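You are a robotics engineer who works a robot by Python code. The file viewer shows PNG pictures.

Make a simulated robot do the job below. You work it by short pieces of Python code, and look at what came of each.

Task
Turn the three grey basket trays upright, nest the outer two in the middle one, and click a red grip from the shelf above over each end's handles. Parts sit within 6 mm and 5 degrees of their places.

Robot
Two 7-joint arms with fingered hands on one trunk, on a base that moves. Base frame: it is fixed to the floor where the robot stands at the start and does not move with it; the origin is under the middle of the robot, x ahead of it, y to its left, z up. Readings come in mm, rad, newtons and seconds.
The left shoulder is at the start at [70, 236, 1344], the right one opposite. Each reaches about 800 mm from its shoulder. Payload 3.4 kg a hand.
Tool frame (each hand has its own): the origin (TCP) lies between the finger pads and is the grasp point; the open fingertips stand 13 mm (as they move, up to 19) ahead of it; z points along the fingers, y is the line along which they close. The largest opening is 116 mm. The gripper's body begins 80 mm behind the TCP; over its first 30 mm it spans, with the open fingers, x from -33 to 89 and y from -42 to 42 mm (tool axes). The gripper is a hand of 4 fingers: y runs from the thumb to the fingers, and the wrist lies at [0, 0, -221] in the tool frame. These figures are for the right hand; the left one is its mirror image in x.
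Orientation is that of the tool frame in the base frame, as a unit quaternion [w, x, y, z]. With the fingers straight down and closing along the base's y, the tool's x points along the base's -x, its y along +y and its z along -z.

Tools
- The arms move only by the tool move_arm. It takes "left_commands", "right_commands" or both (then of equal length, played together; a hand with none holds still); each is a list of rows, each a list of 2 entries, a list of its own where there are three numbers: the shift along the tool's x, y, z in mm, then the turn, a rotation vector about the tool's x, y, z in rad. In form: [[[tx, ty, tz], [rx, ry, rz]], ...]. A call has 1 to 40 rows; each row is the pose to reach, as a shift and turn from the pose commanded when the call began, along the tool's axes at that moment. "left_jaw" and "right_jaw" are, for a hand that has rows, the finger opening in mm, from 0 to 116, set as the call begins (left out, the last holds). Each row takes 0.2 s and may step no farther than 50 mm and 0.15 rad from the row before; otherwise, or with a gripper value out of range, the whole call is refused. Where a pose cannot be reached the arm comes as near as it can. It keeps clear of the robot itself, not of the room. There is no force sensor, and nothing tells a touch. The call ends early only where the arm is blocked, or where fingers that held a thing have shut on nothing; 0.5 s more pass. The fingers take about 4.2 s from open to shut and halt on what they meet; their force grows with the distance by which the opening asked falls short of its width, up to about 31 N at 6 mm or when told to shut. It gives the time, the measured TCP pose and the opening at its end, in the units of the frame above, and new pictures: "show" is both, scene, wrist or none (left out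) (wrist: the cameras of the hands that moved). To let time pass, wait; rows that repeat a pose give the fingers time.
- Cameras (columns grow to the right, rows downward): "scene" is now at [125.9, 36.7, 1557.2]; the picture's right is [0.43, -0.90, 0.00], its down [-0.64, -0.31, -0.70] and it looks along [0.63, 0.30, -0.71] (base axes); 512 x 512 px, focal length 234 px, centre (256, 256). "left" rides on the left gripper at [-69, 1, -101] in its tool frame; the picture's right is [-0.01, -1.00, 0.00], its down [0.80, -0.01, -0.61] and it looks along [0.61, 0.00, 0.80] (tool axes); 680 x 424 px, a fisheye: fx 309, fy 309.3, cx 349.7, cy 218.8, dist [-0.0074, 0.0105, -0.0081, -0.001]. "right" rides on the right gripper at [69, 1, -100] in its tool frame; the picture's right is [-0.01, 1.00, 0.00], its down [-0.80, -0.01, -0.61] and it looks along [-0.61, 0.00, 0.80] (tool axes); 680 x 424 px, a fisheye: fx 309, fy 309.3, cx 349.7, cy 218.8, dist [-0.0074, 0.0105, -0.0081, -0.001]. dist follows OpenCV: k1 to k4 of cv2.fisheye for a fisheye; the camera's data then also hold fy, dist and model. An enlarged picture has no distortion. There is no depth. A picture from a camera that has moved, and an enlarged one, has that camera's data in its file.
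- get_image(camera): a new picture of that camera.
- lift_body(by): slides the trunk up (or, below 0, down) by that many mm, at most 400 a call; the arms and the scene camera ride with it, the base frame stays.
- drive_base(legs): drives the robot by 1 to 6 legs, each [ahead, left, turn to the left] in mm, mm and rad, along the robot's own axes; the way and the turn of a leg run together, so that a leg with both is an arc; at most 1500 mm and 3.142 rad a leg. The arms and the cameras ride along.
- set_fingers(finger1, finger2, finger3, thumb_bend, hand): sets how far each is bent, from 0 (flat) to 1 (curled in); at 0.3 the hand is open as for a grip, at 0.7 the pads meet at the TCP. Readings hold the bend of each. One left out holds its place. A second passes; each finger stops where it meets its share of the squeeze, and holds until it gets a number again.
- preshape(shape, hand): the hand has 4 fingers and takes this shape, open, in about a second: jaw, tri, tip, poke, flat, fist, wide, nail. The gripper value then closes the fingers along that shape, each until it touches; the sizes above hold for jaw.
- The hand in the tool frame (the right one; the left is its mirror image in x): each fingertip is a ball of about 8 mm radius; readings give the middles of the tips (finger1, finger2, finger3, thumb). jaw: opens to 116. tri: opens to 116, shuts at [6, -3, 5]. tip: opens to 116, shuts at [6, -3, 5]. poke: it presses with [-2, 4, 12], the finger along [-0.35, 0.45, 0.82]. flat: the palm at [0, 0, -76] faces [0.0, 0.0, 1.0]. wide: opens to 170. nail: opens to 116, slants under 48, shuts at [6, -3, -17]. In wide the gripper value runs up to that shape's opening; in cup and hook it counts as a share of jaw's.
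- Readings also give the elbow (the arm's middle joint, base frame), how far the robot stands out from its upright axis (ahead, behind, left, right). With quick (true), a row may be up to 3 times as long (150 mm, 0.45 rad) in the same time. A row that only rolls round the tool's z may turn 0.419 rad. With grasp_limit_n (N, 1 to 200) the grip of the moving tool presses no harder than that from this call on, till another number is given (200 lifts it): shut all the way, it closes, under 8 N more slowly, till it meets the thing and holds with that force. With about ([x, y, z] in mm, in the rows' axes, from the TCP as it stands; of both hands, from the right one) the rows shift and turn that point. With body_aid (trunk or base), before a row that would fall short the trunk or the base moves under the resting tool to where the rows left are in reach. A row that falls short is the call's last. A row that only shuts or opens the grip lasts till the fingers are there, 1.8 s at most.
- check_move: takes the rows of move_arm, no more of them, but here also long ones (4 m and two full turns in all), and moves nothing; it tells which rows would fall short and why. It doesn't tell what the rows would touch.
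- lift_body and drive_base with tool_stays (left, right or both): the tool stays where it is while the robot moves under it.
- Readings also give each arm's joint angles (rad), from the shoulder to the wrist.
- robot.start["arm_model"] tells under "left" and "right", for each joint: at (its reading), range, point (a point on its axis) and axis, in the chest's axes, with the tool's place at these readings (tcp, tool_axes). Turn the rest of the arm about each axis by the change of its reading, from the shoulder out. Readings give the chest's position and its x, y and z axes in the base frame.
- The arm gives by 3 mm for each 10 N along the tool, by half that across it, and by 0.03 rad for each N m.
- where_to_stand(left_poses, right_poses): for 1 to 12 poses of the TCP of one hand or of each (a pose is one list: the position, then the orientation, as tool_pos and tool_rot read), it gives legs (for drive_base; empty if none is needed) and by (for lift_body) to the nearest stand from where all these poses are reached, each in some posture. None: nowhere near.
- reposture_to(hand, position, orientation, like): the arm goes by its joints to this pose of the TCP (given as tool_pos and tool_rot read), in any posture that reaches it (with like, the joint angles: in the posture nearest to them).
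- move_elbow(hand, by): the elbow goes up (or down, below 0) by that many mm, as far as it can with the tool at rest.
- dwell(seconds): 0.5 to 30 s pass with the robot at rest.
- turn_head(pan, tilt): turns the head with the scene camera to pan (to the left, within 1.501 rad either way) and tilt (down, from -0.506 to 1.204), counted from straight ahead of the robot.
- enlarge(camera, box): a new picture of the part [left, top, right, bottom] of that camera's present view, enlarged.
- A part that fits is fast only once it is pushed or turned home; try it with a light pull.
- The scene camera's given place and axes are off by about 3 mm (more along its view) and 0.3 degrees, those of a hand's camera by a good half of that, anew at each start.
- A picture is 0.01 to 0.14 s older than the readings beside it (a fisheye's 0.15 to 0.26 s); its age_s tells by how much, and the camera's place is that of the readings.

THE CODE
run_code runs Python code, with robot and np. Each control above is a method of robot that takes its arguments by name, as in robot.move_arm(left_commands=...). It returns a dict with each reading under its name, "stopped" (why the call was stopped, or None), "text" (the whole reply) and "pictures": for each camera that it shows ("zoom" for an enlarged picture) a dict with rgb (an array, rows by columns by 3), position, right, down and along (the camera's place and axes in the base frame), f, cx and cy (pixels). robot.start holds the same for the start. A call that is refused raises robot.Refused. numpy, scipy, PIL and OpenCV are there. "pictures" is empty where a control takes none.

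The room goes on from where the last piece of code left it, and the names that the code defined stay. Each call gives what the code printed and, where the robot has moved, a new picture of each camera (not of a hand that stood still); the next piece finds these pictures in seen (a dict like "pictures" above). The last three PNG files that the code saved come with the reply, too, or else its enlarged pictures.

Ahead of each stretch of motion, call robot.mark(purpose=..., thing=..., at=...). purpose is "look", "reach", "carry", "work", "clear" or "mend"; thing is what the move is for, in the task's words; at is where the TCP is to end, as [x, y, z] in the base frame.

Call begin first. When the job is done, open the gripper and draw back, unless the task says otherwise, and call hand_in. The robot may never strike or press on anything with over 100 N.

Request:
begin()

```text
The code runs in /workdir/runs/start0.
time: 0.0
left_tool_pos: [291.3, 291.1, 1452.9]
left_tool_rot: [-0.001, -0.001, 1.0, -0.001]
left_width: 115.9
left_shape: jaw
left_bend: [0.3, 0.3, 0.3, 0.3]
left_fingertips: [[-18.7, 66.8, 5.1], [18.9, 65.4, 4.3], [19.5, -66.1, 5.7], [-19.1, -66.1, 4.4]]
left_joint angles: [0.223, 2.328, 0.517, 1.817, -0.576, 1.943, -0.998]
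left_elbow: [49.8, 426.4, 1541.7]
right_tool_pos: [411.3, -14.3, 1458.8]
right_tool_rot: [0.0, 0.001, 1.0, -0.001]
right_width: 116.1
right_shape: jaw
right_bend: [0.3, 0.3, 0.3, 0.3]
right_fingertips: [[19.2, 66.3, 5.0], [-18.1, 66.5, 5.6], [-18.2, -65.7, 5.1], [19.0, -65.9, 4.7]]
right_joint angles: [2.34, 0.136, -1.548, 1.075, 2.229, -2.009, -0.471]
right_elbow: [267.9, -246.0, 1537.1]
trunk travel left (down, up): [-850.0, 90.0]
robot x, y, heading: [-3.5, 0.9, 0.001]
stands out: [459.0, 263.0, 504.0, 308.0]
chest position: [2.2, 2.5, 1343.5]
chest axes: [[1.0, 0.0, -0.0019], [0.0, 1.0, -0.0011], [0.0019, 0.0011, 1.0]]
head pan, tilt: [0.449, 0.794]
at 0 s; pictures: scene, right, left
```

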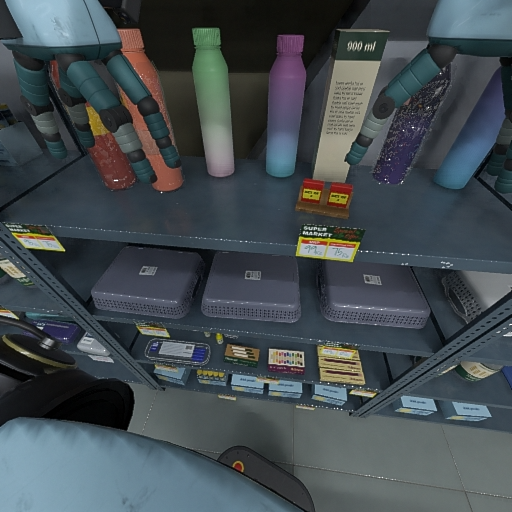

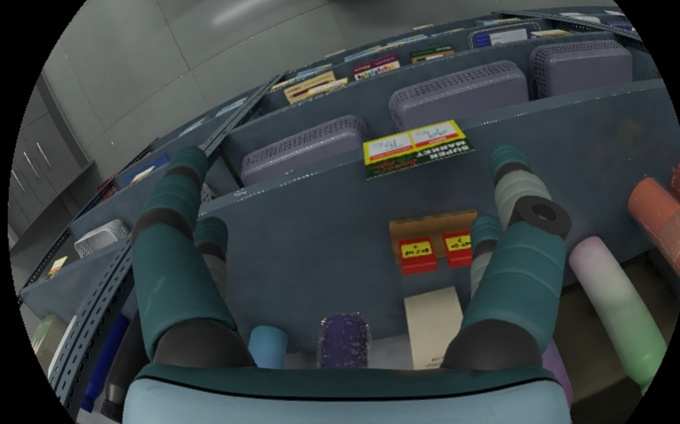

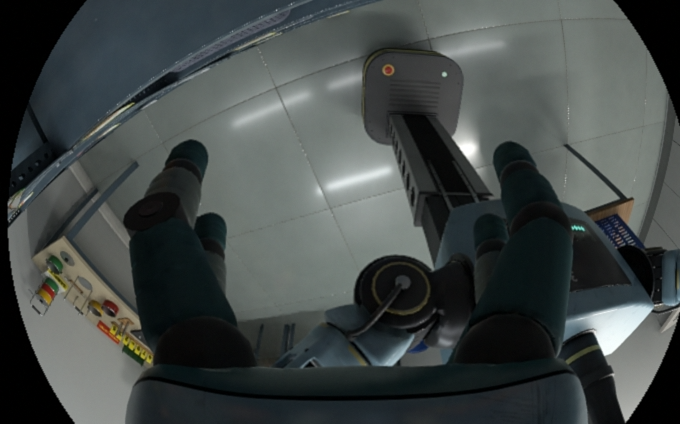

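```python
import json
print(robot.start.keys())
print(robot.start['text'])
print(robot.start['arm_model'])
for k,v in robot.start['pictures'].items():
    print(k,{a:b for a,b in v.items() if a!='rgb'})
from PIL import Image
def save(p,name): Image.fromarray(p['rgb'] if isinstance(p,dict) else p).save(name)
z1=robot.enlarge(camera='scene',box=[280,160,370,250])
z2=robot.enlarge(camera='scene',box=[70,200,270,400])
z3=robot.enlarge(camera='scene',box=[260,200,460,400])
print(z1['text'])
print({a:b for a,b in z1['pictures']['zoom'].items() if a!='rgb'})
```

```text
dict_keys(['stopped', 'text', 'time', 'left_tool_pos', 'left_tool_rot', 'left_width', 'left_shape', 'left_bend', 'left_fingertips', 'left_joint angles', 'left_elbow', 'right_tool_pos', 'right_tool_rot', 'right_width', 'right_shape', 'right_bend', 'right_fingertips', 'right_joint angles', 'right_elbow', 'trunk travel left (down, up)', 'robot x, y, heading', 'stands out', 'chest position', 'chest axes', 'head pan, tilt', 'pictures', 'arm_model'])
time: 0.0
left_tool_pos: [291.3, 291.1, 1452.9]
left_tool_rot: [-0.001, -0.001, 1.0, -0.001]
left_width: 115.9
left_shape: jaw
left_bend: [0.3, 0.3, 0.3, 0.3]
left_fingertips: [[-18.7, 66.8, 5.1], [18.9, 65.4, 4.3], [19.5, -66.1, 5.7], [-19.1, -66.1, 4.4]]
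left_joint angles: [0.223, 2.328, 0.517, 1.817, -0.576, 1.943, -0.998]
left_elbow: [49.8, 426.4, 1541.7]
right_tool_pos: [411.3, -14.3, 1458.8]
right_tool_rot: [0.0, 0.001, 1.0, -0.001]
right_width: 116.1
right_shape: jaw
right_bend: [0.3, 0.3, 0.3, 0.3]
right_fingertips: [[19.2, 66.3, 5.0], [-18.1, 66.5, 5.6], [-18.2, -65.7, 5.1], [19.0, -65.9, 4.7]]
right_joint angles: [2.34, 0.136, -1.548, 1.075, 2.229, -2.009, -0.471]
right_elbow: [267.9, -246.0, 1537.1]
trunk travel left (down, up): [-850.0, 90.0]
robot x, y, heading: [-3.5, 0.9, 0.001]
stands out: [459.0, 263.0, 504.0, 308.0]
chest position: [2.2, 2.5, 1343.5]
chest axes: [[1.0, 0.0, -0.0019], [0.0, 1.0, -0.0011], [0.0019, 0.0011, 1.0]]
head pan, tilt: [0.449, 0.794]
{'left': {'at': [0.22393, 2.32757, 0.51592, 1.81619, -0.57631, 1.94273, -0.99763], 'range': [[-1.15192, 2.96706], [-0.40143, 2.56563], [-2.56563, 2.56563], [0.03491, 2.51327], [-2.86234, 2.86234], [-2.00713, 2.00713], [-3.00197, 3.00197]], 'point': [[67.5, 167.8, 0.4], [67.5, 234.7, 0.5], [54.9, 294.3, 55.4], [47.5, 423.6, 199.3], [124.5, 392.3, 257.1], [285.8, 288.0, 332.5], [286.0, 288.1, 277.5]], 'axis': [[0.0, -1.0, -0.0011], [0.9746, -0.0002, 0.2238], [0.1537, -0.7264, -0.6699], [0.6224, 0.5977, -0.5053], [-0.7818, 0.5056, -0.365], [0.5422, 0.8402, 0.0024], [-0.0028, -0.0011, 1.0]], 'slides': [False, False, False, False, False, False, False], 'tcp': [286.4, 288.2, 111.0], 'tool_axes': [[-1.0, -0.0001, -0.0028], [-0.0001, 1.0, 0.0011], [0.0028, 0.0011, -1.0]]}, 'right': {'at': [2.34049, 0.13614, -1.54828, 1.07495, 2.22791, -2.00957, -0.47141], 'range': [[-1.15192, 2.96706], [-0.40143, 2.56563], [-2.56563, 2.56563], [0.03491, 2.51327], [-2.86234, 2.86234], [-2.00713, 2.00713], [-3.00197, 3.00197]], 'point': [[67.5, -170.6, 0.0], [67.5, -237.5, 0.0],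 [125.8, -248.7, 56.6], [264.1, -246.4, 192.1], [320.6, -185.1, 249.4], [405.2, -18.7, 337.6], [405.3, -18.7, 282.6]], 'axis': [[0.0, -1.0, -0.0011], [0.6973, 0.0008, -0.7168], [0.7102, -0.1364, 0.6907], [-0.6993, -0.0231, 0.7144], [0.4096, 0.8062, 0.427], [0.891, -0.454, 0.0024], [0.0032, 0.0009, -1.0]], 'slides': [False, False, False, False, False, False, False], 'tcp': [405.9, -18.5, 116.1], 'tool_axes': [[-1.0, -0.0002, -0.0032], [-0.0002, 1.0, 0.0009], [0.0032, 0.0009, -1.0]]}}
scene {'position': array([ 125.9,   36.7, 1557.2]), 'right': array([ 4.334e-01, -9.012e-01,  1.000e-04]), 'down': array([-0.644 , -0.3098, -0.6995]), 'along': array([ 0.6304,  0.3031, -0.7146]), 'f': 233.5, 'cx': 256.0, 'cy': 256.0, 'age_s': 0.016}
right {'position': array([ 342.8,  -14.1, 1559. ]), 'right': array([ 0.0102,  1.    , -0.0025]), 'down': array([ 0.7955, -0.0066,  0.6059]), 'along': array([ 0.6059, -0.0081, -0.7955]), 'f': 309.0, 'cx': 349.7, 'cy': 218.8, 'fy': 309.3, 'dist': array([-0.0074,  0.0105, -0.0081, -0.001 ]), 'model': 'fisheye', 'age_s': 0.248}
left {'position': array([ 360.5,  291.5, 1552.6]), 'right': array([ 0.0095, -1.    , -0.    ]), 'down': array([-0.7948, -0.0076,  0.6069]), 'along': array([-0.6069, -0.0057, -0.7948]), 'f': 309.0, 'cx': 349.7, 'cy': 218.8, 'fy': 309.3, 'dist': array([-0.0074,  0.0105, -0.0081, -0.001 ]), 'model': 'fisheye', 'age_s': 0.159}
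5.69 times; it has an f, cx and cy of its own
{'position': array([ 125.9,   36.7, 1557.2]), 'right': array([ 4.334e-01, -9.012e-01,  1.000e-04]), 'down': array([-0.644 , -0.3098, -0.6995]), 'along': array([ 0.6304,  0.3031, -0.7146]), 'f': 1328.2, 'cx': -136.5, 'cy': 546.1, 'age_s': 0.016}
at 0 s; pictures: 002_zoom.png, 003_zoom.png, 004_zoom.png
```

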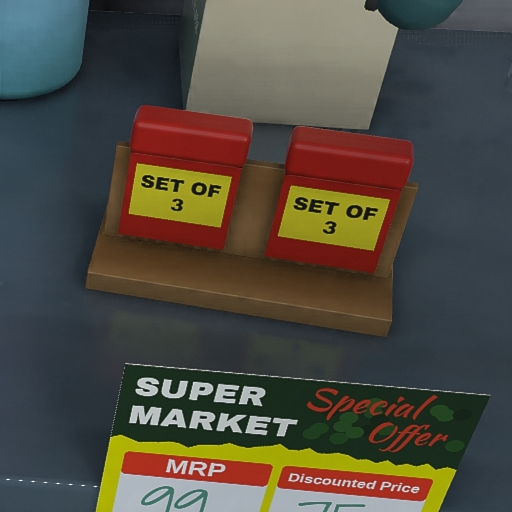

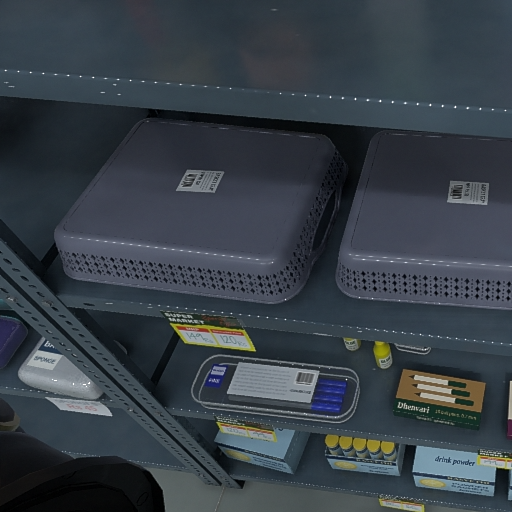

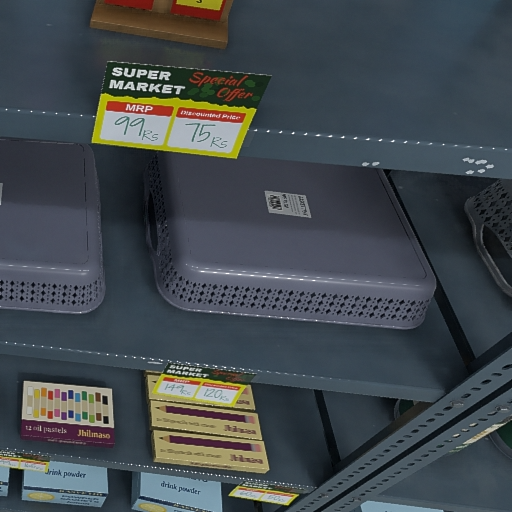

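```python
import cv2
from scipy.spatial.transform import Rotation as Rot
np.set_printoptions(precision=3,suppress=True,linewidth=150)
def ray(p,u,v):
    if p.get('model')=='fisheye':
        K=np.array([[p['f'],0,p['cx']],[0,p['fy'],p['cy']],[0,0,1.]])
        x,y=cv2.fisheye.undistortPoints(np.array([[[u,v]]],float),K,np.array(p['dist'],float))[0,0]
    else:
        x=(u-p['cx'])/p['f'];y=(v-p['cy'])/p.get('fy',p['f'])
    d=np.array(p['along'])+x*np.array(p['right'])+y*np.array(p['down'])
    return np.array(p['position'],float),d/np.linalg.norm(d)
def onz(p,u,v,z):
    o,d=ray(p,u,v);return o+d*(z-o[2])/d[2]
def tri(*obs):
    A=np.zeros((3,3));b=np.zeros(3);rs=[]
    for p,u,v in obs:
        o,d=ray(p,u,v);M=np.eye(3)-np.outer(d,d);A+=M;b+=M@o;rs.append((o,M))
    x=np.linalg.solve(A,b)
    return x,[round(float(np.linalg.norm(M@(x-o))),1) for o,M in rs]
def proj(p,X):
    X=np.atleast_2d(np.array(X,float))-np.array(p['position'])
    c=np.stack([X@np.array(p['right']),X@np.array(p['down']),X@np.array(p['along'])],1)
    if p.get('model')=='fisheye':
        r=np.hypot(c[:,0],c[:,1]);th=np.arctan2(r,c[:,2]);k=p['dist']
        td=th*(1+k[0]*th**2+k[1]*th**4+k[2]*th**6+k[3]*th**8)
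        return np.stack([p['cx']+p['f']*td*c[:,0]/r,p['cy']+p['fy']*td*c[:,1]/r],1)
    return np.stack([p['cx']+p['f']*c[:,0]/c[:,2],p['cy']+p.get('fy',p['f'])*c[:,1]/c[:,2]],1)
def zoom(cam,box,name=None):
    p=robot.enlarge(camera=cam,box=[int(b) for b in box])['pictures']['zoom']
    if name: save(p,name)
    return p
S0=robot.start['pictures']
Z1=z1['pictures']['zoom'];Z2=z2['pictures']['zoom'];Z3=z3['pictures']['zoom']
R1=zoom('right',[370,180,490,300],'a.png')
R2=zoom('right',[220,60,420,220],'b.png')
R3=zoom('right',[340,40,540,200],'c.png')
for p in (R1,R2,R3): print(p['rgb'].shape,{a:b for a,b in p.items() if a!='rgb'})
```

```text
(680, 680, 3) {'position': array([ 342.8,  -14.1, 1559. ]), 'right': array([ 0.01 ,  1.   , -0.003]), 'down': array([ 0.795, -0.007,  0.606]), 'along': array([ 0.606, -0.008, -0.795]), 'f': 1559.5, 'cx': -102.6, 'cy': 219.7, 'age_s': 0.248}
(680, 680, 3) {'position': array([ 342.8,  -14.1, 1559. ]), 'right': array([ 0.01 ,  1.   , -0.003]), 'down': array([ 0.795, -0.007,  0.606]), 'along': array([ 0.606, -0.008, -0.795]), 'f': 904.9, 'cx': 448.6, 'cy': 612.4, 'age_s': 0.248}
(680, 680, 3) {'position': array([ 342.8,  -14.1, 1559. ]), 'right': array([ 0.01 ,  1.   , -0.003]), 'down': array([ 0.795, -0.007,  0.606]), 'along': array([ 0.606, -0.008, -0.795]), 'f': 789.9, 'cx': 27.8, 'cy': 669.8, 'age_s': 0.248}
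at 0 s; pictures: a.png, b.png, c.png
```

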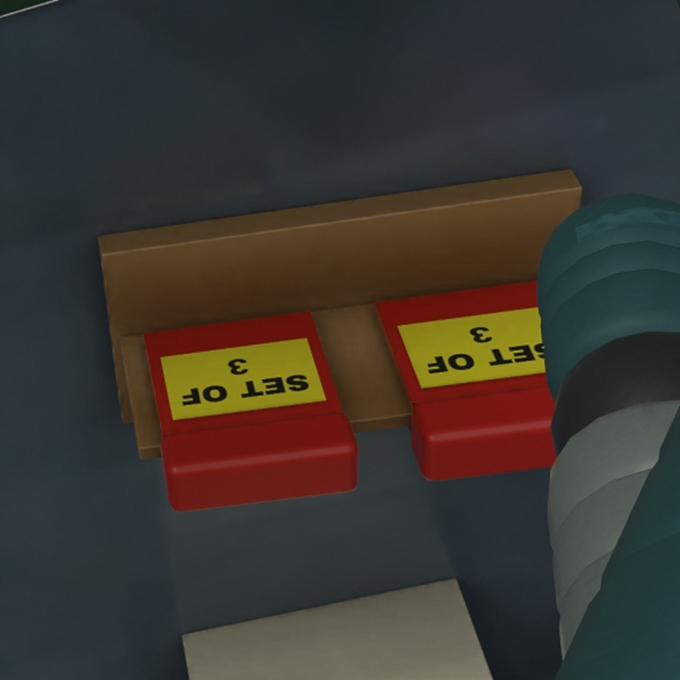

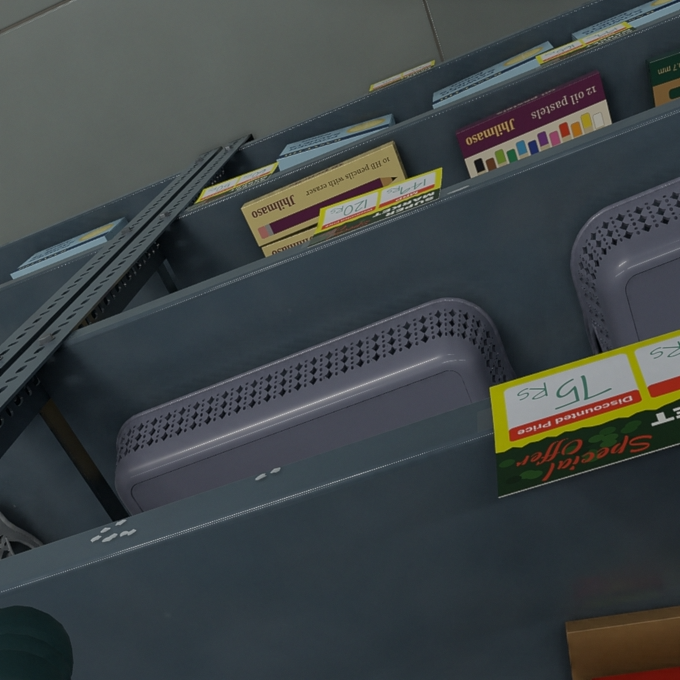

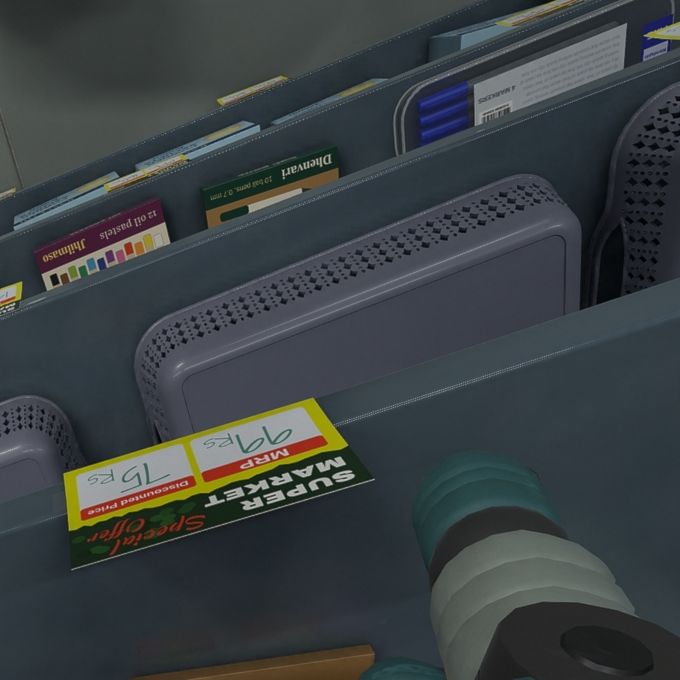

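```python
for n,o in dict(tagTL=((Z1,125,364),(R3,374,480)),tagTR=((Z1,490,395),(R3,72,569)),tagBL=((Z3,92,141),(R3,317,398)),tagBR=((Z3,238,158),(R3,64,473)),
  rFLb=((Z1,85,288),(R1,571,170)),rFLt=((Z1,88,274),(R1,581,187)),rFRt=((Z1,391,321),(R1,103,253)),rFRb=((Z1,388,336),(R1,97,237)),
  finTR=((Z1,418,186),(R1,139,450)),
  labTL=((Z1,290,186),(R1,326,400)),labTR=((Z1,391,200),(R1,172,420)),labBL=((Z1,278,236),(R1,307,338)),labBR=((Z1,375,251),(R1,160,357)),
  gBL=((Z1,264,258),(R1,311,312)),gBR=((Z1,376,274),(R1,145,334)),
  t2BL=((Z3,150,398),(R2,442,168)),t2BR=((Z3,235,407),(R2,321,208)),
  spot=((Z3,371,165),(R2,268,473)),spot2=((Z3,478,165),(R2,113,533))).items():
    print(n,*tri(*o))
zoom('scene',[195,240,315,360],'a.png');zoom('scene',[160,240,240,320],'b.png');zoom('scene',[290,250,370,330],'c.png')
```

```text
tagTL [ 458.034  105.289 1300.972] [1.1, 1.1]
tagTR [ 492.466    0.995 1300.65 ] [0.7, 0.7]
tagBL [ 454.239  105.89  1226.287] [0.7, 0.7]
tagBR [ 487.294    0.362 1224.269] [0.6, 0.6]
rFLb [ 566.306  148.915 1248.391] [1.4, 1.4]
rFLt [ 566.258  148.7   1255.331] [1.2, 1.2]
rFRt [ 583.758   34.552 1257.4  ] [1.1, 1.1]
rFRb [ 584.211   33.798 1250.365] [1.1, 1.1]
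finTR [ 611.102   40.937 1298.274] [1.2, 1.2]
labTL [ 600.848   84.82  1292.416] [1.2, 1.2]
labTR [ 605.937   48.667 1293.382] [1.0, 1.0]
labBL [ 600.116   84.513 1271.175] [1.1, 1.1]
labBR [ 605.622   48.596 1271.524] [0.9, 0.9]
gBL [ 601.745   88.    1259.353] [0.9, 0.9]
gBR [ 606.763   45.928 1261.411] [0.6, 0.6]
t2BL [502.789 -21.333 748.225] [1.8, 1.8]
t2BR [ 526.021 -120.021  775.767] [1.5, 1.5]
spot [ 524.933  -91.668 1223.029] [0.6, 0.6]
spot2 [ 547.837 -159.056 1232.513] [0.7, 0.7]
at 0 s; pictures: a.png, b.png, c.png
```

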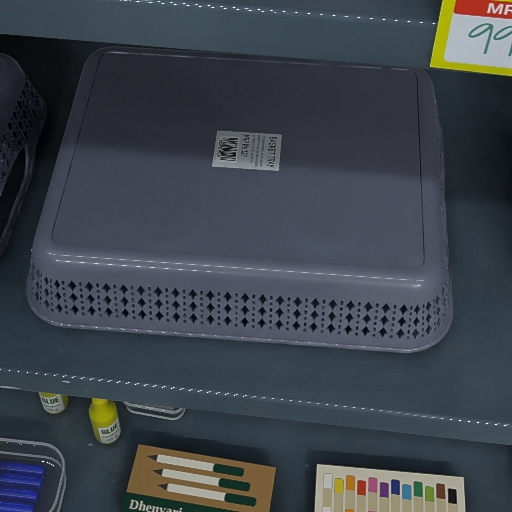

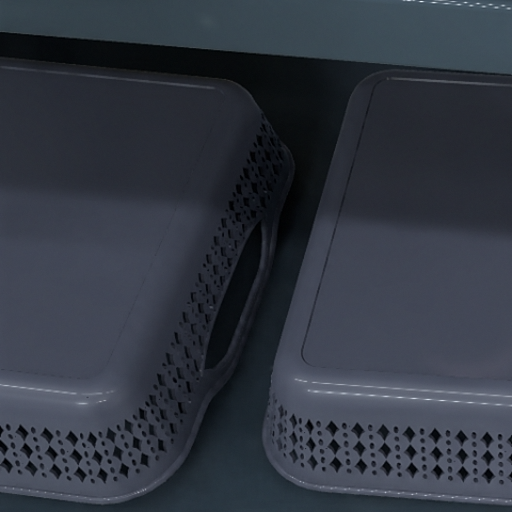

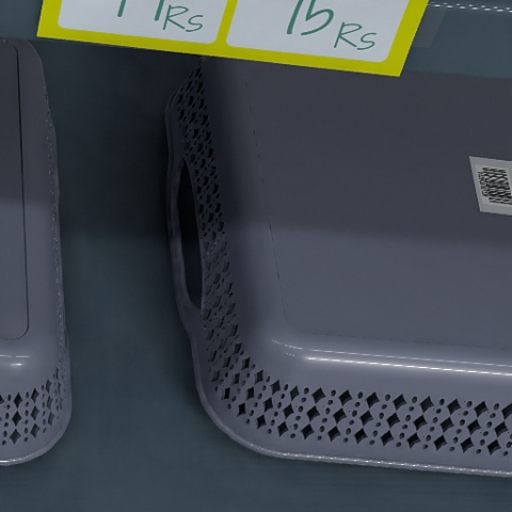

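```python
ZM=zoom('scene',[195,240,315,360]);ZL=zoom('scene',[160,240,240,320]);ZR=zoom('scene',[290,250,370,330])
pts=[onz(Z2,5,71,1250),onz(Z2,505,109,1250),onz(Z3,5,114,1250),onz(Z3,505,148,1250)]
pts=np.array(pts);print(pts)
c=np.polyfit(pts[:,1],pts[:,0],1);print(c,np.degrees(np.arctan(-c[0])))
p2=np.array([onz(R2,5,590,1250),onz(R2,490,436,1250),onz(R3,345,425,1250),onz(R3,570,346,1250)]);print(p2)
c2=np.polyfit(p2[:,1],p2[:,0],1);print(c2,np.degrees(np.arctan(-c2[0])))
def plane(p,a,b):
    o,d1=ray(p,*a);_,d2=ray(p,*b);n=np.cross(d1,d2);n/=np.linalg.norm(n);return n,n@o
# tray shelf edge
for z in range(820,960,20):
    a=np.array([onz(Z2,85,301,z),onz(ZM,5,370,z),onz(ZM,505,425,z),onz(Z3,430,391,z)])
    b=np.array([onz(R2,80,343,z),onz(R2,670,113,z),onz(R3,640,75,z)])
    print(z,np.polyfit(a[:,1],a[:,0],1),np.polyfit(b[:,1],b[:,0],1))
A1=zoom('scene',[0,180,170,400],'a.png');A2=zoom('scene',[342,220,512,420],'b.png');A3=zoom('scene',[100,340,400,512],'c.png')
```

```text
[[ 304.742  549.275 1250.   ]
 [ 439.483  163.12  1250.   ]
 [ 429.897  170.123 1250.   ]
 [ 552.21  -166.462 1250.   ]]
[ -0.346 493.455] 19.066350951445774
[[ 564.719 -204.308 1250.   ]
 [ 495.416   -0.932 1250.   ]
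 [ 456.903  110.066 1250.   ]
 [ 427.559  187.16  1250.   ]]
[ -0.349 494.165] 19.21715279687838
820 [ -0.347 516.509] [ -0.349 504.636]
840 [ -0.347 506.258] [ -0.349 500.123]
860 [ -0.347 496.007] [ -0.349 495.61 ]
880 [ -0.347 485.755] [ -0.349 491.097]
900 [ -0.347 475.504] [ -0.349 486.584]
920 [ -0.347 465.253] [ -0.349 482.071]
940 [ -0.347 455.002] [ -0.349 477.558]
at 0 s; pictures: a.png, b.png, c.png
```

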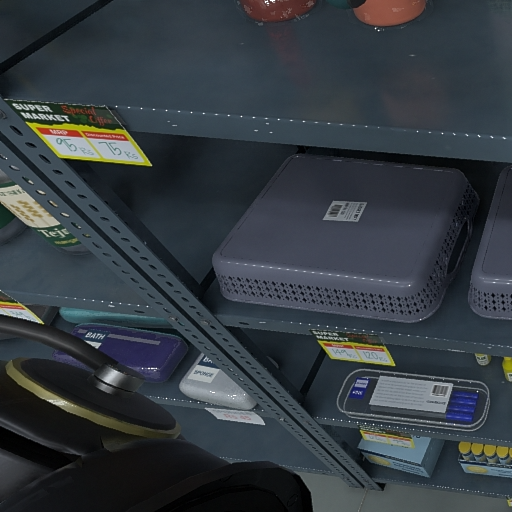

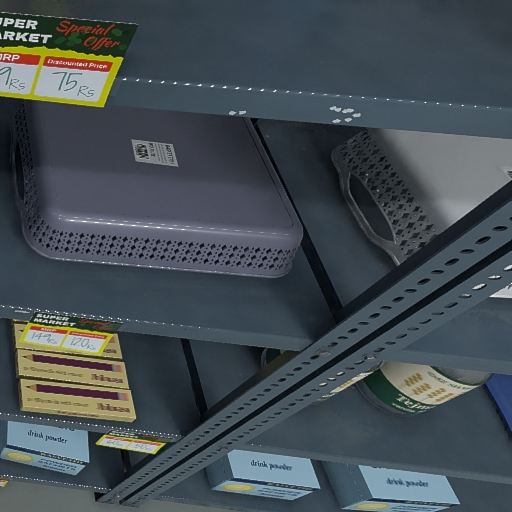

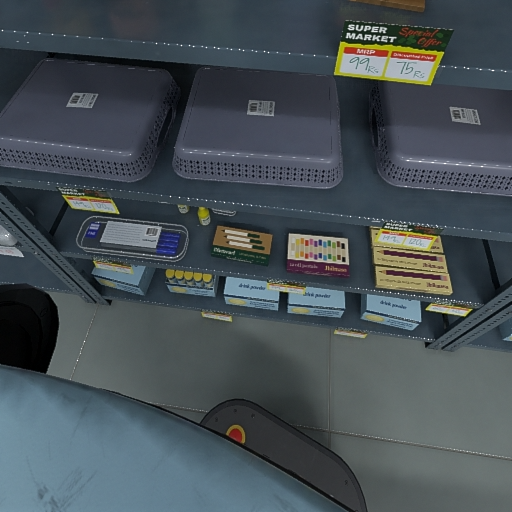

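```python
TH=np.radians(19.15);RS=Rot.from_euler('z',TH).as_matrix();OS=RS@np.array([466.7,0,0])
def toS(X): return (np.array(X,float)-OS)@RS
def toB(X): return np.array(X,float)@RS.T+OS
def sz(p,u,v,z): return toS(onz(p,u,v,z))
def su(p,u,v,U,ax=0):
    o,d=ray(p,u,v);o=toS(o);d=d@RS;return o+d*(U-o[ax])/d[ax]
def rect(p,z,ur,vr,s=1.,grid=50,gain=1.6):
    U=np.arange(ur[1],ur[0],-1/s);V=np.arange(vr[1],vr[0],-1/s)
    VV,UU=np.meshgrid(V,U);X=toB(np.stack([UU.ravel(),VV.ravel(),np.full(UU.size,z)],1))
    uv=proj(p,X).astype(np.float32)
    im=cv2.remap(p['rgb'],uv[:,0].reshape(UU.shape),uv[:,1].reshape(UU.shape),cv2.INTER_LINEAR)
    im=np.clip(im*gain,0,255).astype(np.uint8)
    for a in range(int(np.ceil(ur[0]/grid))*grid,int(ur[1]),grid):
        r=int((ur[1]-a)*s);im[min(r,len(U)-1),::4]=(255,255,0);cv2.putText(im,str(a),(0,r),0,.35,(255,255,0))
    for a in range(int(np.ceil(vr[0]/grid))*grid,int(vr[1]),grid):
        r=int((vr[1]-a)*s);im[::4,min(r,len(V)-1)]=(255,255,0);cv2.putText(im,str(a),(r,10),0,.35,(255,255,0))
    return im
ZA=zoom('scene',[40,100,480,540-28])
save(rect(ZA,862,(-60,420),(-450,700)),'a.png')
save(rect(ZA,925,(-60,420),(-450,700)),'b.png')
# middle tray base line corners
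for o in [((ZM,52,246),(R3,564,237)),((ZM,423,267),(R3,184,381))]:
    x,e=tri(*o);print(toS(x),e)
print('posts',su(A2,345,312,0),su(A2,500,190,0),su(A2,500,290,0),su(A1,205,300,0),su(A1,10,100,0),su(A1,10,170,0))
print('rack',toS([566.3,148.9,1250]),toS([584,34,1250]),toS([611,41,1298]))
print('tag',toS([458,105.3,1301]),toS([487.3,.4,1224]))
print('lip',su(A2,250,119,0),su(A2,250,89,0))
print(toS(robot.start['left_tool_pos']),toS(robot.start['right_tool_pos']))
```

```text
[ 67.745 195.137 934.411] [0.7, 0.7]
[ 70.681 -78.202 948.904] [1.4, 1.4]
posts [   0.    -492.37   937.938] [   0.    -486.942 1160.339] [   0.    -592.745 1011.949] [  0.    569.099 909.064] [   0.     573.281 1249.937] [   0.     658.467 1149.551]
rack [ 117.108  -45.11  1250.   ] [  96.137 -159.458 1250.   ] [ 123.939 -161.703 1298.   ]
tag [   0.499  -50.77  1301.   ] [  -6.235 -159.477 1224.   ]
lip [   0.    -269.587 1217.88 ] [   0.    -255.702 1248.746]
[ -96.027  179.433 1452.9  ] [ -82.851 -148.433 1458.8  ]
at 0 s; pictures: a.png, b.png
```

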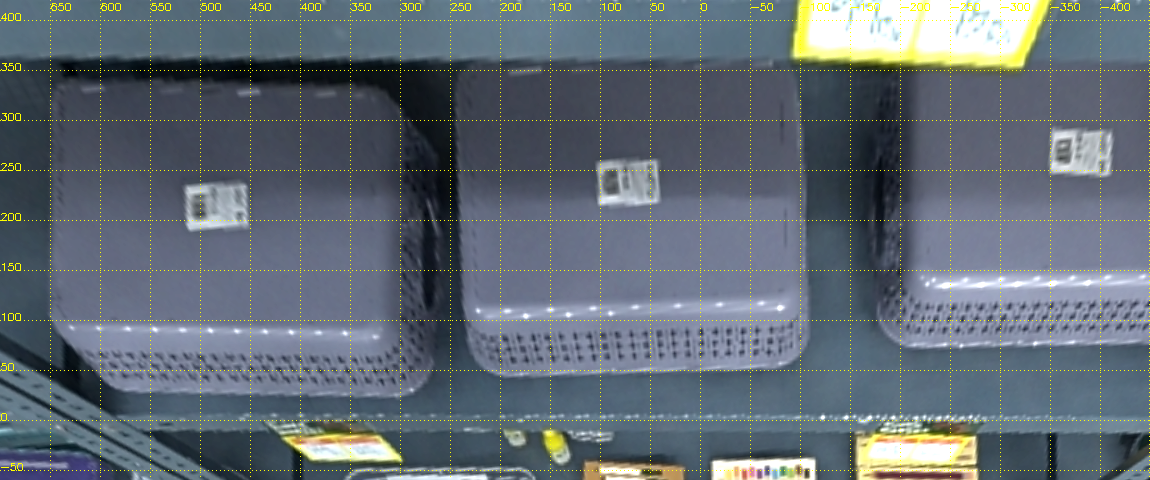

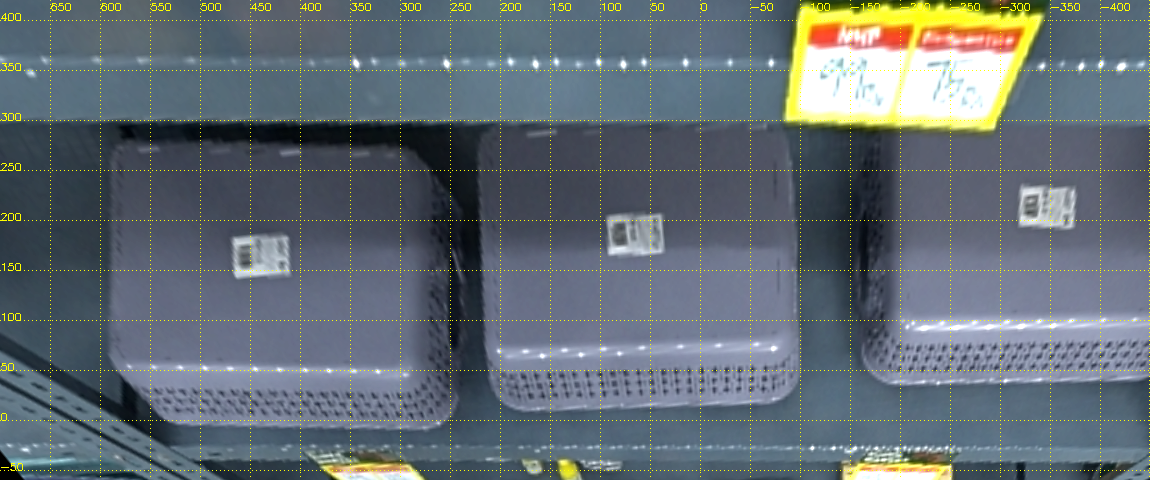

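```python
def br(p,g=0.6):
    im=p['rgb'] if isinstance(p,dict) else p
    return (255*(im/255.)**g).astype(np.uint8)
def zoomb(cam,box,name,g=0.65,s=1):
    p=zoom(cam,box);im=br(p,g)
    if s!=1: im=cv2.resize(im,None,fx=s,fy=s,interpolation=cv2.INTER_CUBIC)
    save(im,name);return p
H1=zoomb('scene',[0,0,200,200],'a.png',s=2);H2=zoomb('scene',[427,250,512,335],'b.png',s=2);H3=zoomb('right',[490,20,650,130],'c.png')
```

```text
at 0 s; pictures: a.png, b.png, c.png
```

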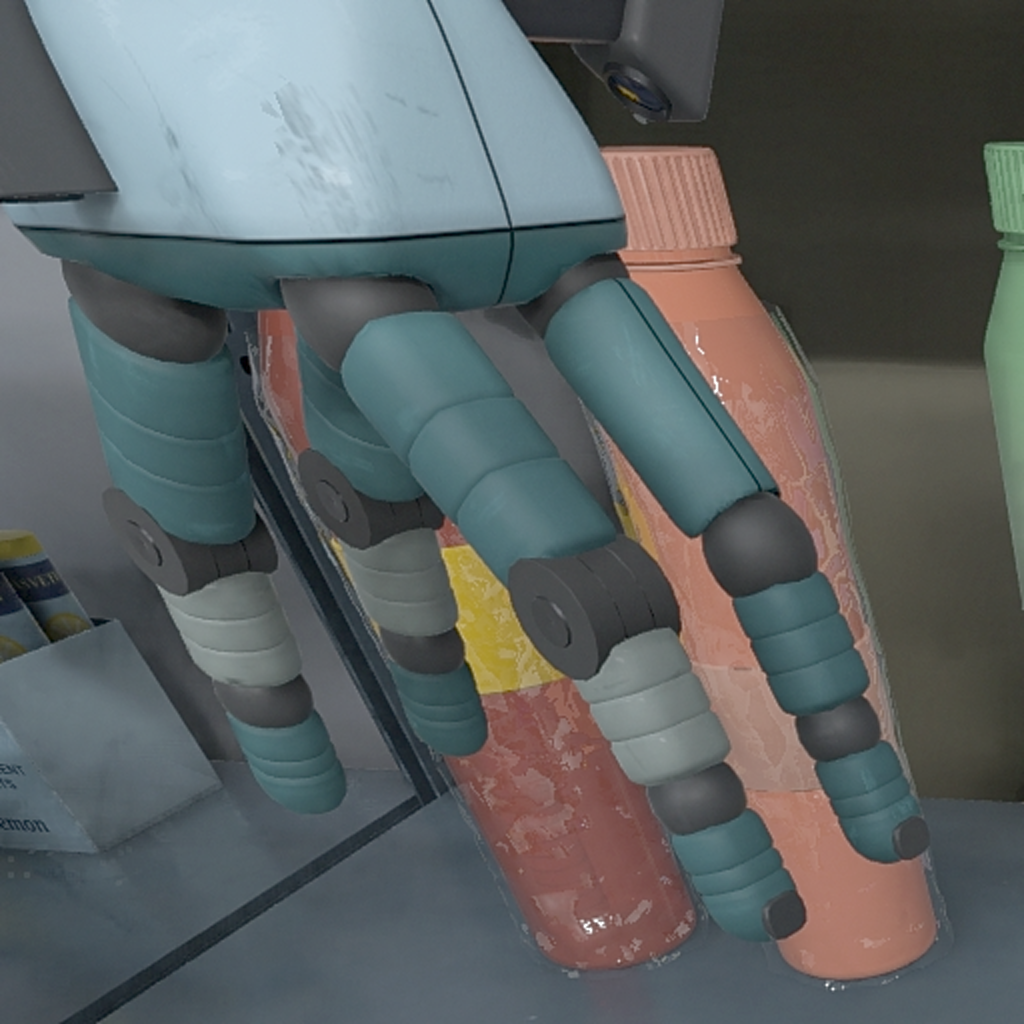

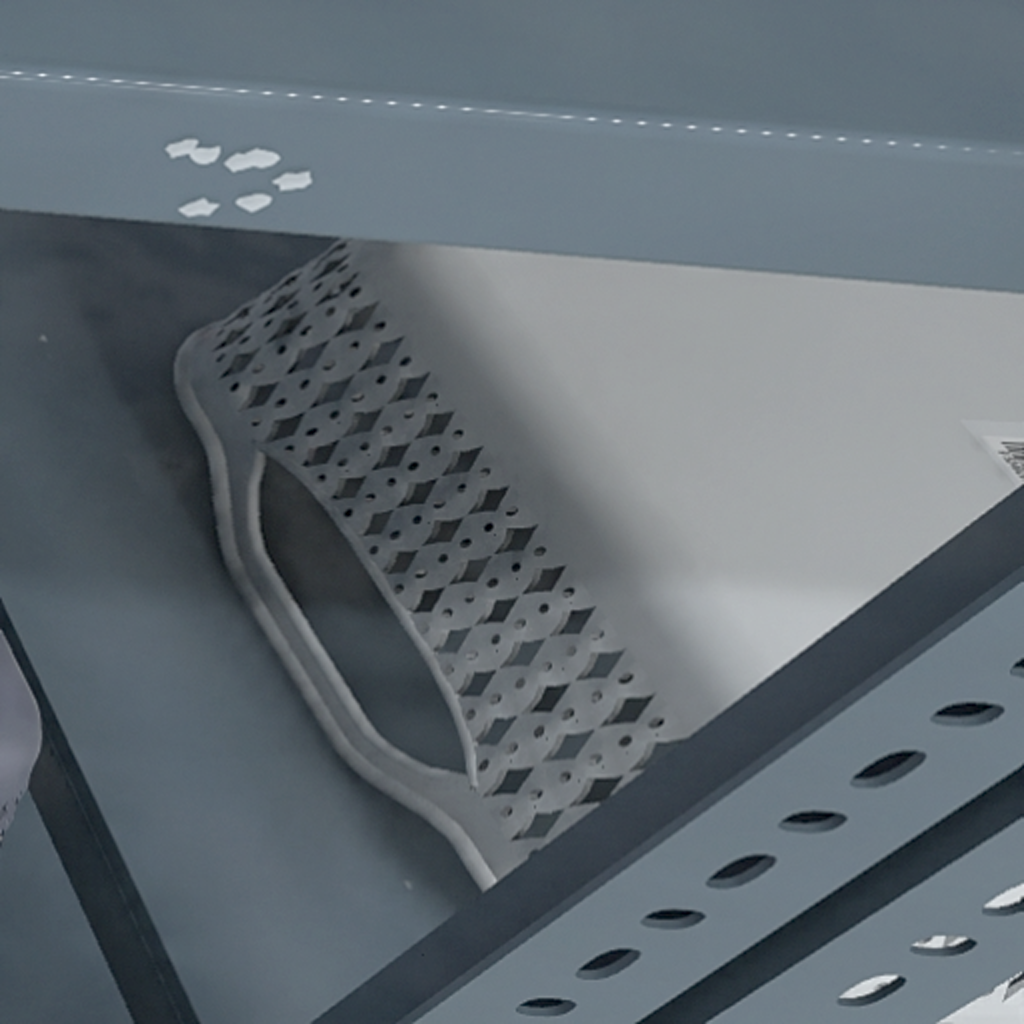

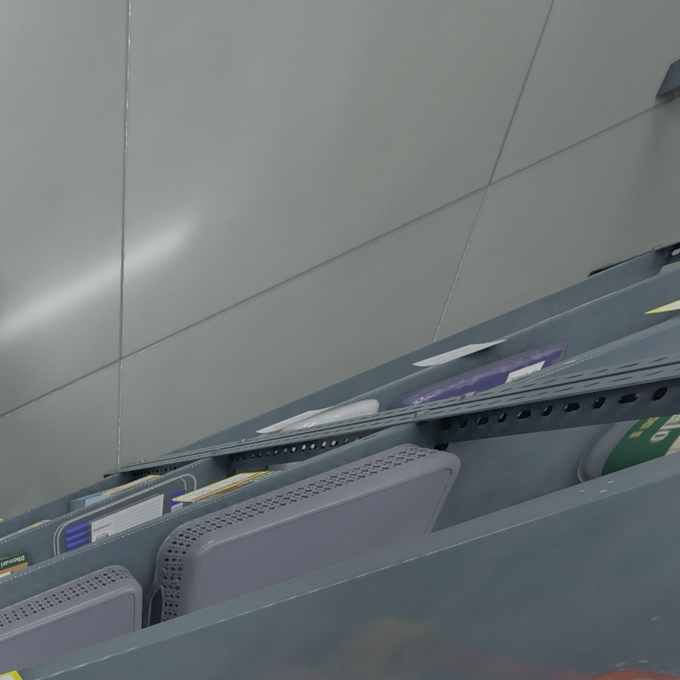

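```python
def Rq(q): return Rot.from_quat([q[1],q[2],q[3],q[0]]).as_matrix()
def qR(R): x,y,z,w=Rot.from_matrix(R).as_quat();return [w,x,y,z]
st=robot.start
Rl=Rq(st['left_tool_rot']);pl=np.array(st['left_tool_pos'])
def intool(p,u,v,X,R,t,ax=0):
    o,d=ray(p,u,v);o=R.T@(o-t);d=R.T@d;return o+d*(X-o[ax])/d[ax]
for n,(u,v),X in [('base',(362,300),19),('pip',(592,608),19),('dip',(697,795),19),('tip',(752,897),19),
                ('base',(150,290),19),('pip',(190,540),19),('dip',(262,690),19),('tip',(303,778),19),
                ('base',(585,305),-19),('pip',(760,545),-19),('dip',(838,730),-19),('tip',(880,825),-19)]:
    print(n,intool(H1,u/2,v/2,X,Rl,pl))
AM=st['arm_model']
def fk(side,q,full=False):
    m=AM[side];R=np.eye(3);t=np.zeros(3);P=[];A=[]
    for i in range(7):
        a=np.array(m['axis'][i]);a=a/np.linalg.norm(a);p=np.array(m['point'][i])
        P.append(R@p+t);A.append(R@a)
        th=q[i]-m['at'][i];K=np.array([[0,-a[2],a[1]],[a[2],0,-a[0]],[-a[1],a[0],0]])
        Ri=np.eye(3)+np.sin(th)*K+(1-np.cos(th))*K@K
        t=t+R@(p-Ri@p);R=R@Ri
    pos=R@np.array(m['tcp'])+t;Rt=R@np.array(m['tool_axes']).T
    return (pos,Rt,np.array(P),np.array(A)) if full else (pos,Rt)
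for s in ('left','right'):
    p,R,P,A=fk(s,np.zeros(7),True);print(s,p,'\n',R,'\n',P,'\n',A)
L1=zoomb('left',[300,20,680,400],'a.png')
```

```text
base [ 19.    -28.61  -82.467]
pip [ 19.    -53.262 -44.725]
dip [ 19.    -62.151 -15.909]
tip [ 19.    -67.097   2.27 ]
base [ 19.     23.806 -81.668]
pip [ 19.     54.158 -44.002]
dip [ 19.     59.625 -16.427]
tip [19.    63.838  2.363]
base [-19.    -28.996 -78.672]
pip [-19.    -53.831 -45.884]
dip [-19.    -60.788 -14.61 ]
tip [-19.    -65.432   3.701]
left [  68.827  235.48  -797.93 ] 
 [[-0.     1.     0.002]
 [ 1.     0.     0.001]
 [ 0.001  0.002 -1.   ]] 
 [[  67.5    167.8      0.4  ]
 [  67.506  234.7      0.499]
 [  67.647  234.735  -81.506]
 [  96.717  234.969 -272.91 ]
 [  68.29   235.053 -370.077]
 [  68.558  235.257 -576.429]
 [  68.632  235.252 -631.43 ]] 
 [[ 0.    -1.    -0.001]
 [ 1.     0.     0.002]
 [-0.002 -0.001  1.   ]
 [ 0.    -1.    -0.001]
 [-0.002 -0.001  1.   ]
 [ 0.    -1.    -0.001]
 [-0.002 -0.001  1.   ]]
right [  69.029 -236.739 -798.623] 
 [[ 0.     1.     0.002]
 [ 1.    -0.     0.001]
 [ 0.001  0.002 -1.   ]] 
 [[  67.5   -170.6      0.   ]
 [  67.553 -237.5     -0.125]
 [  67.637 -237.415  -82.148]
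 [  96.696 -237.234 -273.585]
 [  68.254 -237.133 -370.664]
 [  68.681 -236.951 -577.122]
 [  68.696 -236.847 -632.122]] 
 [[ 0.    -1.    -0.001]
 [-1.     0.    -0.002]
 [ 0.002  0.001 -1.   ]
 [-0.    -1.    -0.001]
 [ 0.002  0.001 -1.   ]
 [-0.    -1.    -0.001]
 [ 0.002  0.001 -1.   ]]
at 0 s; pictures: a.png
```

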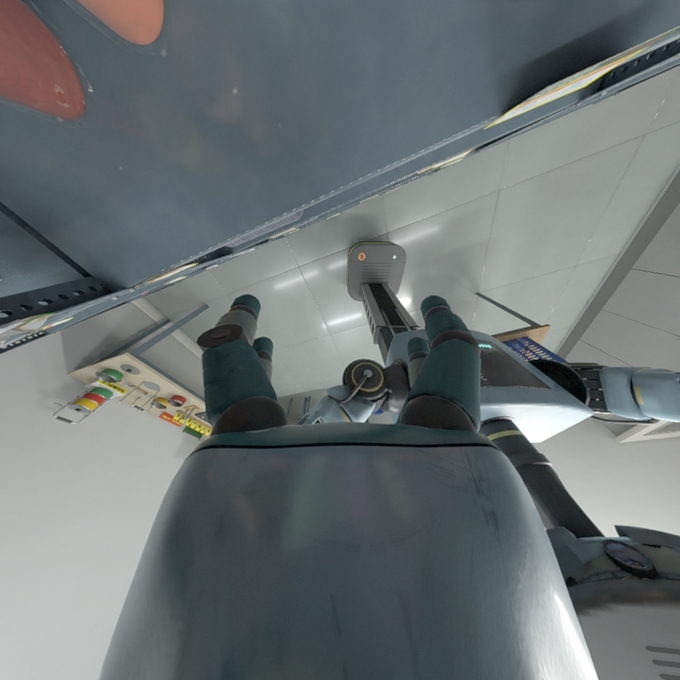

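```python
for uv in [(567,146),(135,163),(365,60),(450,55),(463,100),(365,130)]:
    print(uv,onz(S0['left'],*uv,0), onz(S0['left'],*uv,200))
print('chest edge',[onz(S0['scene'],u,v,1410) for u,v in [(30,418),(130,435),(220,470),(295,505)]])
print('base front',[onz(S0['scene'],u,v,200) for u,v in [(235,447),(300,482)]], tri((S0['scene'],238,466),(S0['left'],388,70)))
from scipy.optimize import least_squares
def ik(side,pos,R,q0,wq=0.02,qref=None):
    rg=np.array(AM[side]['range']);qref=np.array(q0 if qref is None else qref,float)
    def f(q):
        p,Rt=fk(side,q)
        return np.r_[(p-pos)/100,Rot.from_matrix(Rt@R.T).as_rotvec()*2,wq*(q-qref)]
    def J(q):
        p,Rt,P,A=fk(side,q,True)
        return np.vstack([np.cross(A,p-P).T/100,A.T*2,wq*np.eye(7)])
    r=least_squares(f,np.clip(q0,rg[:,0]+.03,rg[:,1]-.03),jac=J,bounds=(rg[:,0]+.02,rg[:,1]-.02),max_nfev=60)
    e=f(r.x);return r.x,np.linalg.norm(e[:3])*100,np.degrees(np.linalg.norm(e[3:6])/2)
def rot(ax,deg): return Rot.from_euler(ax,deg,degrees=True).as_matrix()
R0=np.array([[0,1,0],[0,0,1],[1,0,0.]]).T  # tool z ahead, x left, y up
def ori(elev,roll=0,yaw=0): return rot('z',yaw)@rot('y',-elev)@rot('x',roll)@R0
ch=np.array([-540,170,1050.])
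q=np.array([.6,.3,0,1.2,0,0,0])
for n,p,R in [('drag0',[190,62,955],ori(-35,90)),('drag1',[70,62,955],ori(-35,90)),('via',[-130,62,960],ori(10,50)),('below',[-75,62,840],ori(72,0)),('pinch',[-55,62,915],ori(72,0))]:
    q,e1,e2=ik('right',np.array(p)-ch,R,q);print(n,q,round(e1,1),round(e2,1),fk('right',q,True)[2][3]+ch)
```

```text
(567, 146) [ -225.388 -1106.606     0.   ] [-149.917 -926.508  200.   ]
(135, 163) [-375.245 1702.844    0.   ] [-280.469 1521.04   200.   ]
(365, 60) [146.193 215.195   0.   ] [173.799 225.024 200.   ]
(450, 55) [ 204.363 -209.055    0.   ] [ 224.476 -144.575  200.   ]
(463, 100) [ -29.949 -311.071   -0.   ] [  20.347 -233.45   200.   ]
(365, 130) [-231.387  204.73     0.   ] [-155.142  215.908  200.   ]
chest edge [array([  96.965,  154.511, 1410.   ]), array([ 114.467,  101.647, 1410.   ]), array([ 123.008,   53.868, 1410.   ]), array([ 127.516,   18.782, 1410.   ])]
base front [array([194.075, 174.591, 200.   ]), array([ 212.459, -125.749,  200.   ])] (array([141.929, 129.53 , 247.436]), [1.8, 1.8])
drag0 [ 0.939 -0.381  0.056  1.267 -0.402 -1.25   1.635] 0.0 0.0 [-249.921   32.92   923.303]
drag1 [ 0.572 -0.381 -0.177  1.891 -0.419 -1.547  1.608] 0.0 0.0 [-311.891   39.187  853.76 ]
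via [-0.008  0.534 -0.973  2.493 -1.3   -1.161  2.052] 9.4 2.7 [-457.955 -186.124  802.187]
below [ 0.554  0.198 -1.327  0.851 -2.16  -1.949  2.459] 0.1 0.0 [-322.123  -93.73   821.104]
pinch [ 0.62   0.357 -1.294  1.206 -2.136 -1.75   2.324] 0.0 0.0 [-311.209 -137.056  838.249]
at 0 s; pictures: none, as the robot has not moved
```

```python
last=robot.start
def keep(r):
    global last
    last=r
    if r['stopped']: print('STOPPED',r['stopped'])
    return r
def baseS():
    x,y,h=last['robot x, y, heading'];p=toS([x,y,0]);return np.array([p[0],p[1],np.degrees(h-TH)])
def leg_to(u,v,hdeg=0):
    x,y,h=last['robot x, y, heading'];t=toB([u,v,0]);d=rot('z',-np.degrees(h))@(t-np.array([x,y,0]));a=TH+np.radians(hdeg)-h
    if abs(a)>1e-4:
        V=np.array([[np.sin(a),-(1-np.cos(a))],[1-np.cos(a),np.sin(a)]])/a;w=np.linalg.solve(V,d[:2])
    else: w=d[:2]
    return [float(w[0]),float(w[1]),float(a)]
def pose(s): return toS(last[s+'_tool_pos']),RS.T@Rq(last[s+'_tool_rot'])
def mark(purpose,thing,pS): robot.mark(purpose=purpose,thing=thing,at=[float(a) for a in toB(pS)])
def status(*sides):
    print('t',last['time'],'base',baseS(),'chest',toS(last['chest position']))
    for s in sides or ('left','right'):
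        p,R=pose(s);print(s,p,'z',R[:,2],'y',R[:,1],'w',last[s+'_width'],'q',last[s+'_joint angles'],'elb',toS(last[s+'_elbow']))
mark('reach','middle grey basket tray',[-125,175,1459])
r=keep(robot.drive_base(legs=[leg_to(-540,190)]));print(r['text']);status()
S1=r['pictures']['scene']
uv=proj(S1,toB([125,-105,1285]))[0];print(uv)
```

```text
time: 2.5
left_tool_pos: [57.8, 524.3, 1453.2]
left_tool_rot: [-0.002, -0.164, 0.986, -0.001]
left_width: 115.9
left_shape: jaw
left_bend: [0.3, 0.3, 0.3, 0.3]
left_fingertips: [[-18.7, 66.8, 5.1], [18.9, 65.4, 4.3], [19.5, -66.1, 5.7], [-19.1, -66.1, 4.4]]
left_joint angles: [0.222, 2.328, 0.517, 1.815, -0.576, 1.943, -0.998]
left_elbow: [-217.4, 574.2, 1544.9]
right_tool_pos: [268.8, 272.6, 1458.4]
right_tool_rot: [-0.002, -0.163, 0.987, -0.001]
right_width: 116.1
right_shape: jaw
right_bend: [0.3, 0.3, 0.3, 0.3]
right_fingertips: [[19.2, 66.3, 5.0], [-18.1, 66.5, 5.6], [-18.2, -65.7, 5.1], [19.0, -65.9, 4.7]]
right_joint angles: [2.339, 0.136, -1.548, 1.073, 2.227, -2.011, -0.473]
right_elbow: [204.2, 8.9, 1535.1]
trunk travel left (down, up): [-850.0, 90.0]
robot x, y, heading: [-126.9, 150.0, 0.329]
stands out: [461.0, 263.0, 502.0, 310.0]
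chest position: [-124.2, 155.6, 1343.3]
chest axes: [[0.9462, 0.3237, -0.0027], [-0.3237, 0.9462, 0.0001], [0.0026, 0.0008, 1.0]]
head pan, tilt: [0.449, 0.794]
t 2.5 base [-537.371  183.328   -0.3  ] chest [-532.984  187.732 1343.3  ]
left [-240.106  476.326 1453.2  ] z [-0.004 -0.001 -1.   ] y [ 0.005  1.    -0.001] w 115.9 q [0.222, 2.328, 0.517, 1.815, -0.576, 1.943, -0.998] elb [-483.708  613.742 1544.9  ]
right [-123.35   169.337 1458.4  ] z [-0.004 -0.001 -1.   ] y [ 0.007  1.    -0.001] w 116.1 q [2.339, 0.136, -1.548, 1.073, 2.227, -2.011, -0.473] elb [-270.88   -58.579 1535.1  ]
[539.266 226.751]
at 2 s; pictures: scene, right, left
```

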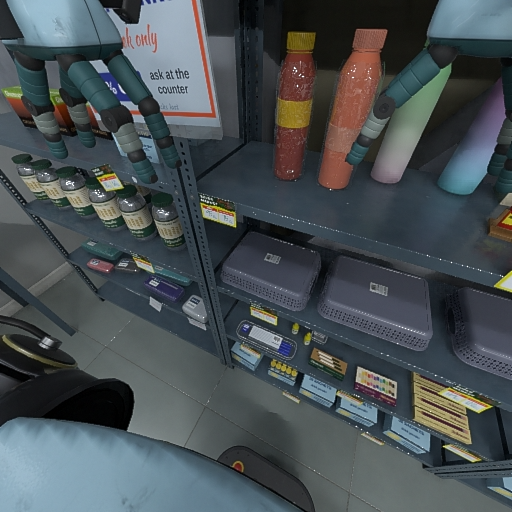

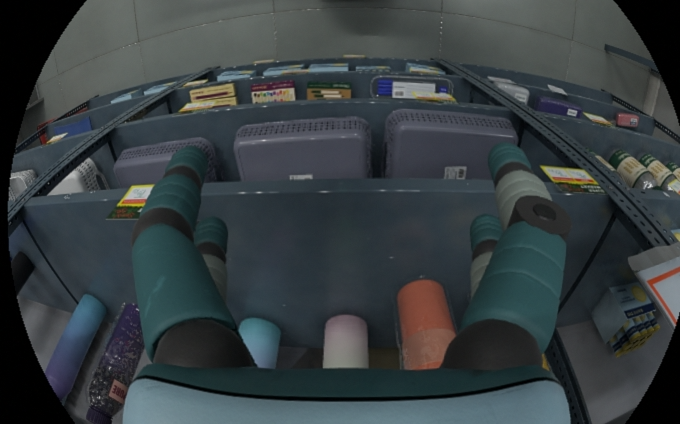

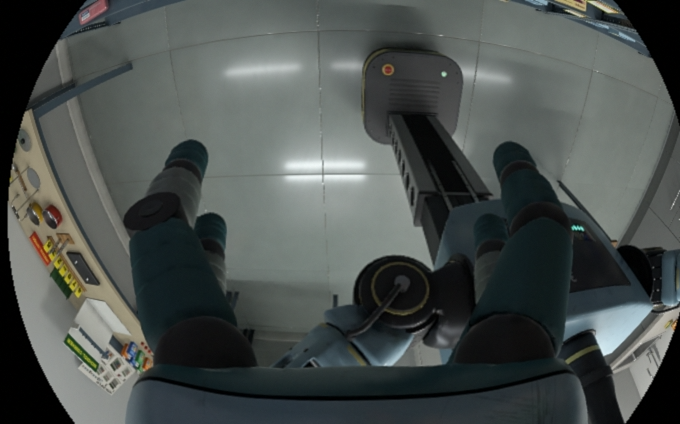

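```python
RA=zoom('right',[220,60,380,220]);RB=zoom('right',[370,40,550,220])
mark('look','grey basket trays and red grips',pose('right')[0])
r=keep(robot.turn_head(pan=-0.2,tilt=0.55));S1=r['pictures']['scene'];print(toS(S1['position']))
def zat(cam,XS,half,name=None,g=0.65,s=2):
    p=robot.get_image(camera=cam)['pictures'][cam];u,v=proj(p,toB(XS))[0];H,W=p['rgb'].shape[:2]
    u=np.clip(round(u),half,W-half);v=np.clip(round(v),half,H-half);b=[u-half,v-half,u+half,v+half]
    return zoomb(cam,b,name,g,s) if name else zoom(cam,b)
G1=zat('scene',[125,-105,1285],42,'a.png');TM1=zat('scene',[170,62,900],55,'b.png');TL1=zat('scene',[150,430,900],65,'c.png');TR1=zat('scene',[190,-340,900],55)
```

```text
[-394.956  171.241 1578.1  ]
at 4 s; pictures: scene, a.png, b.png, c.png
```

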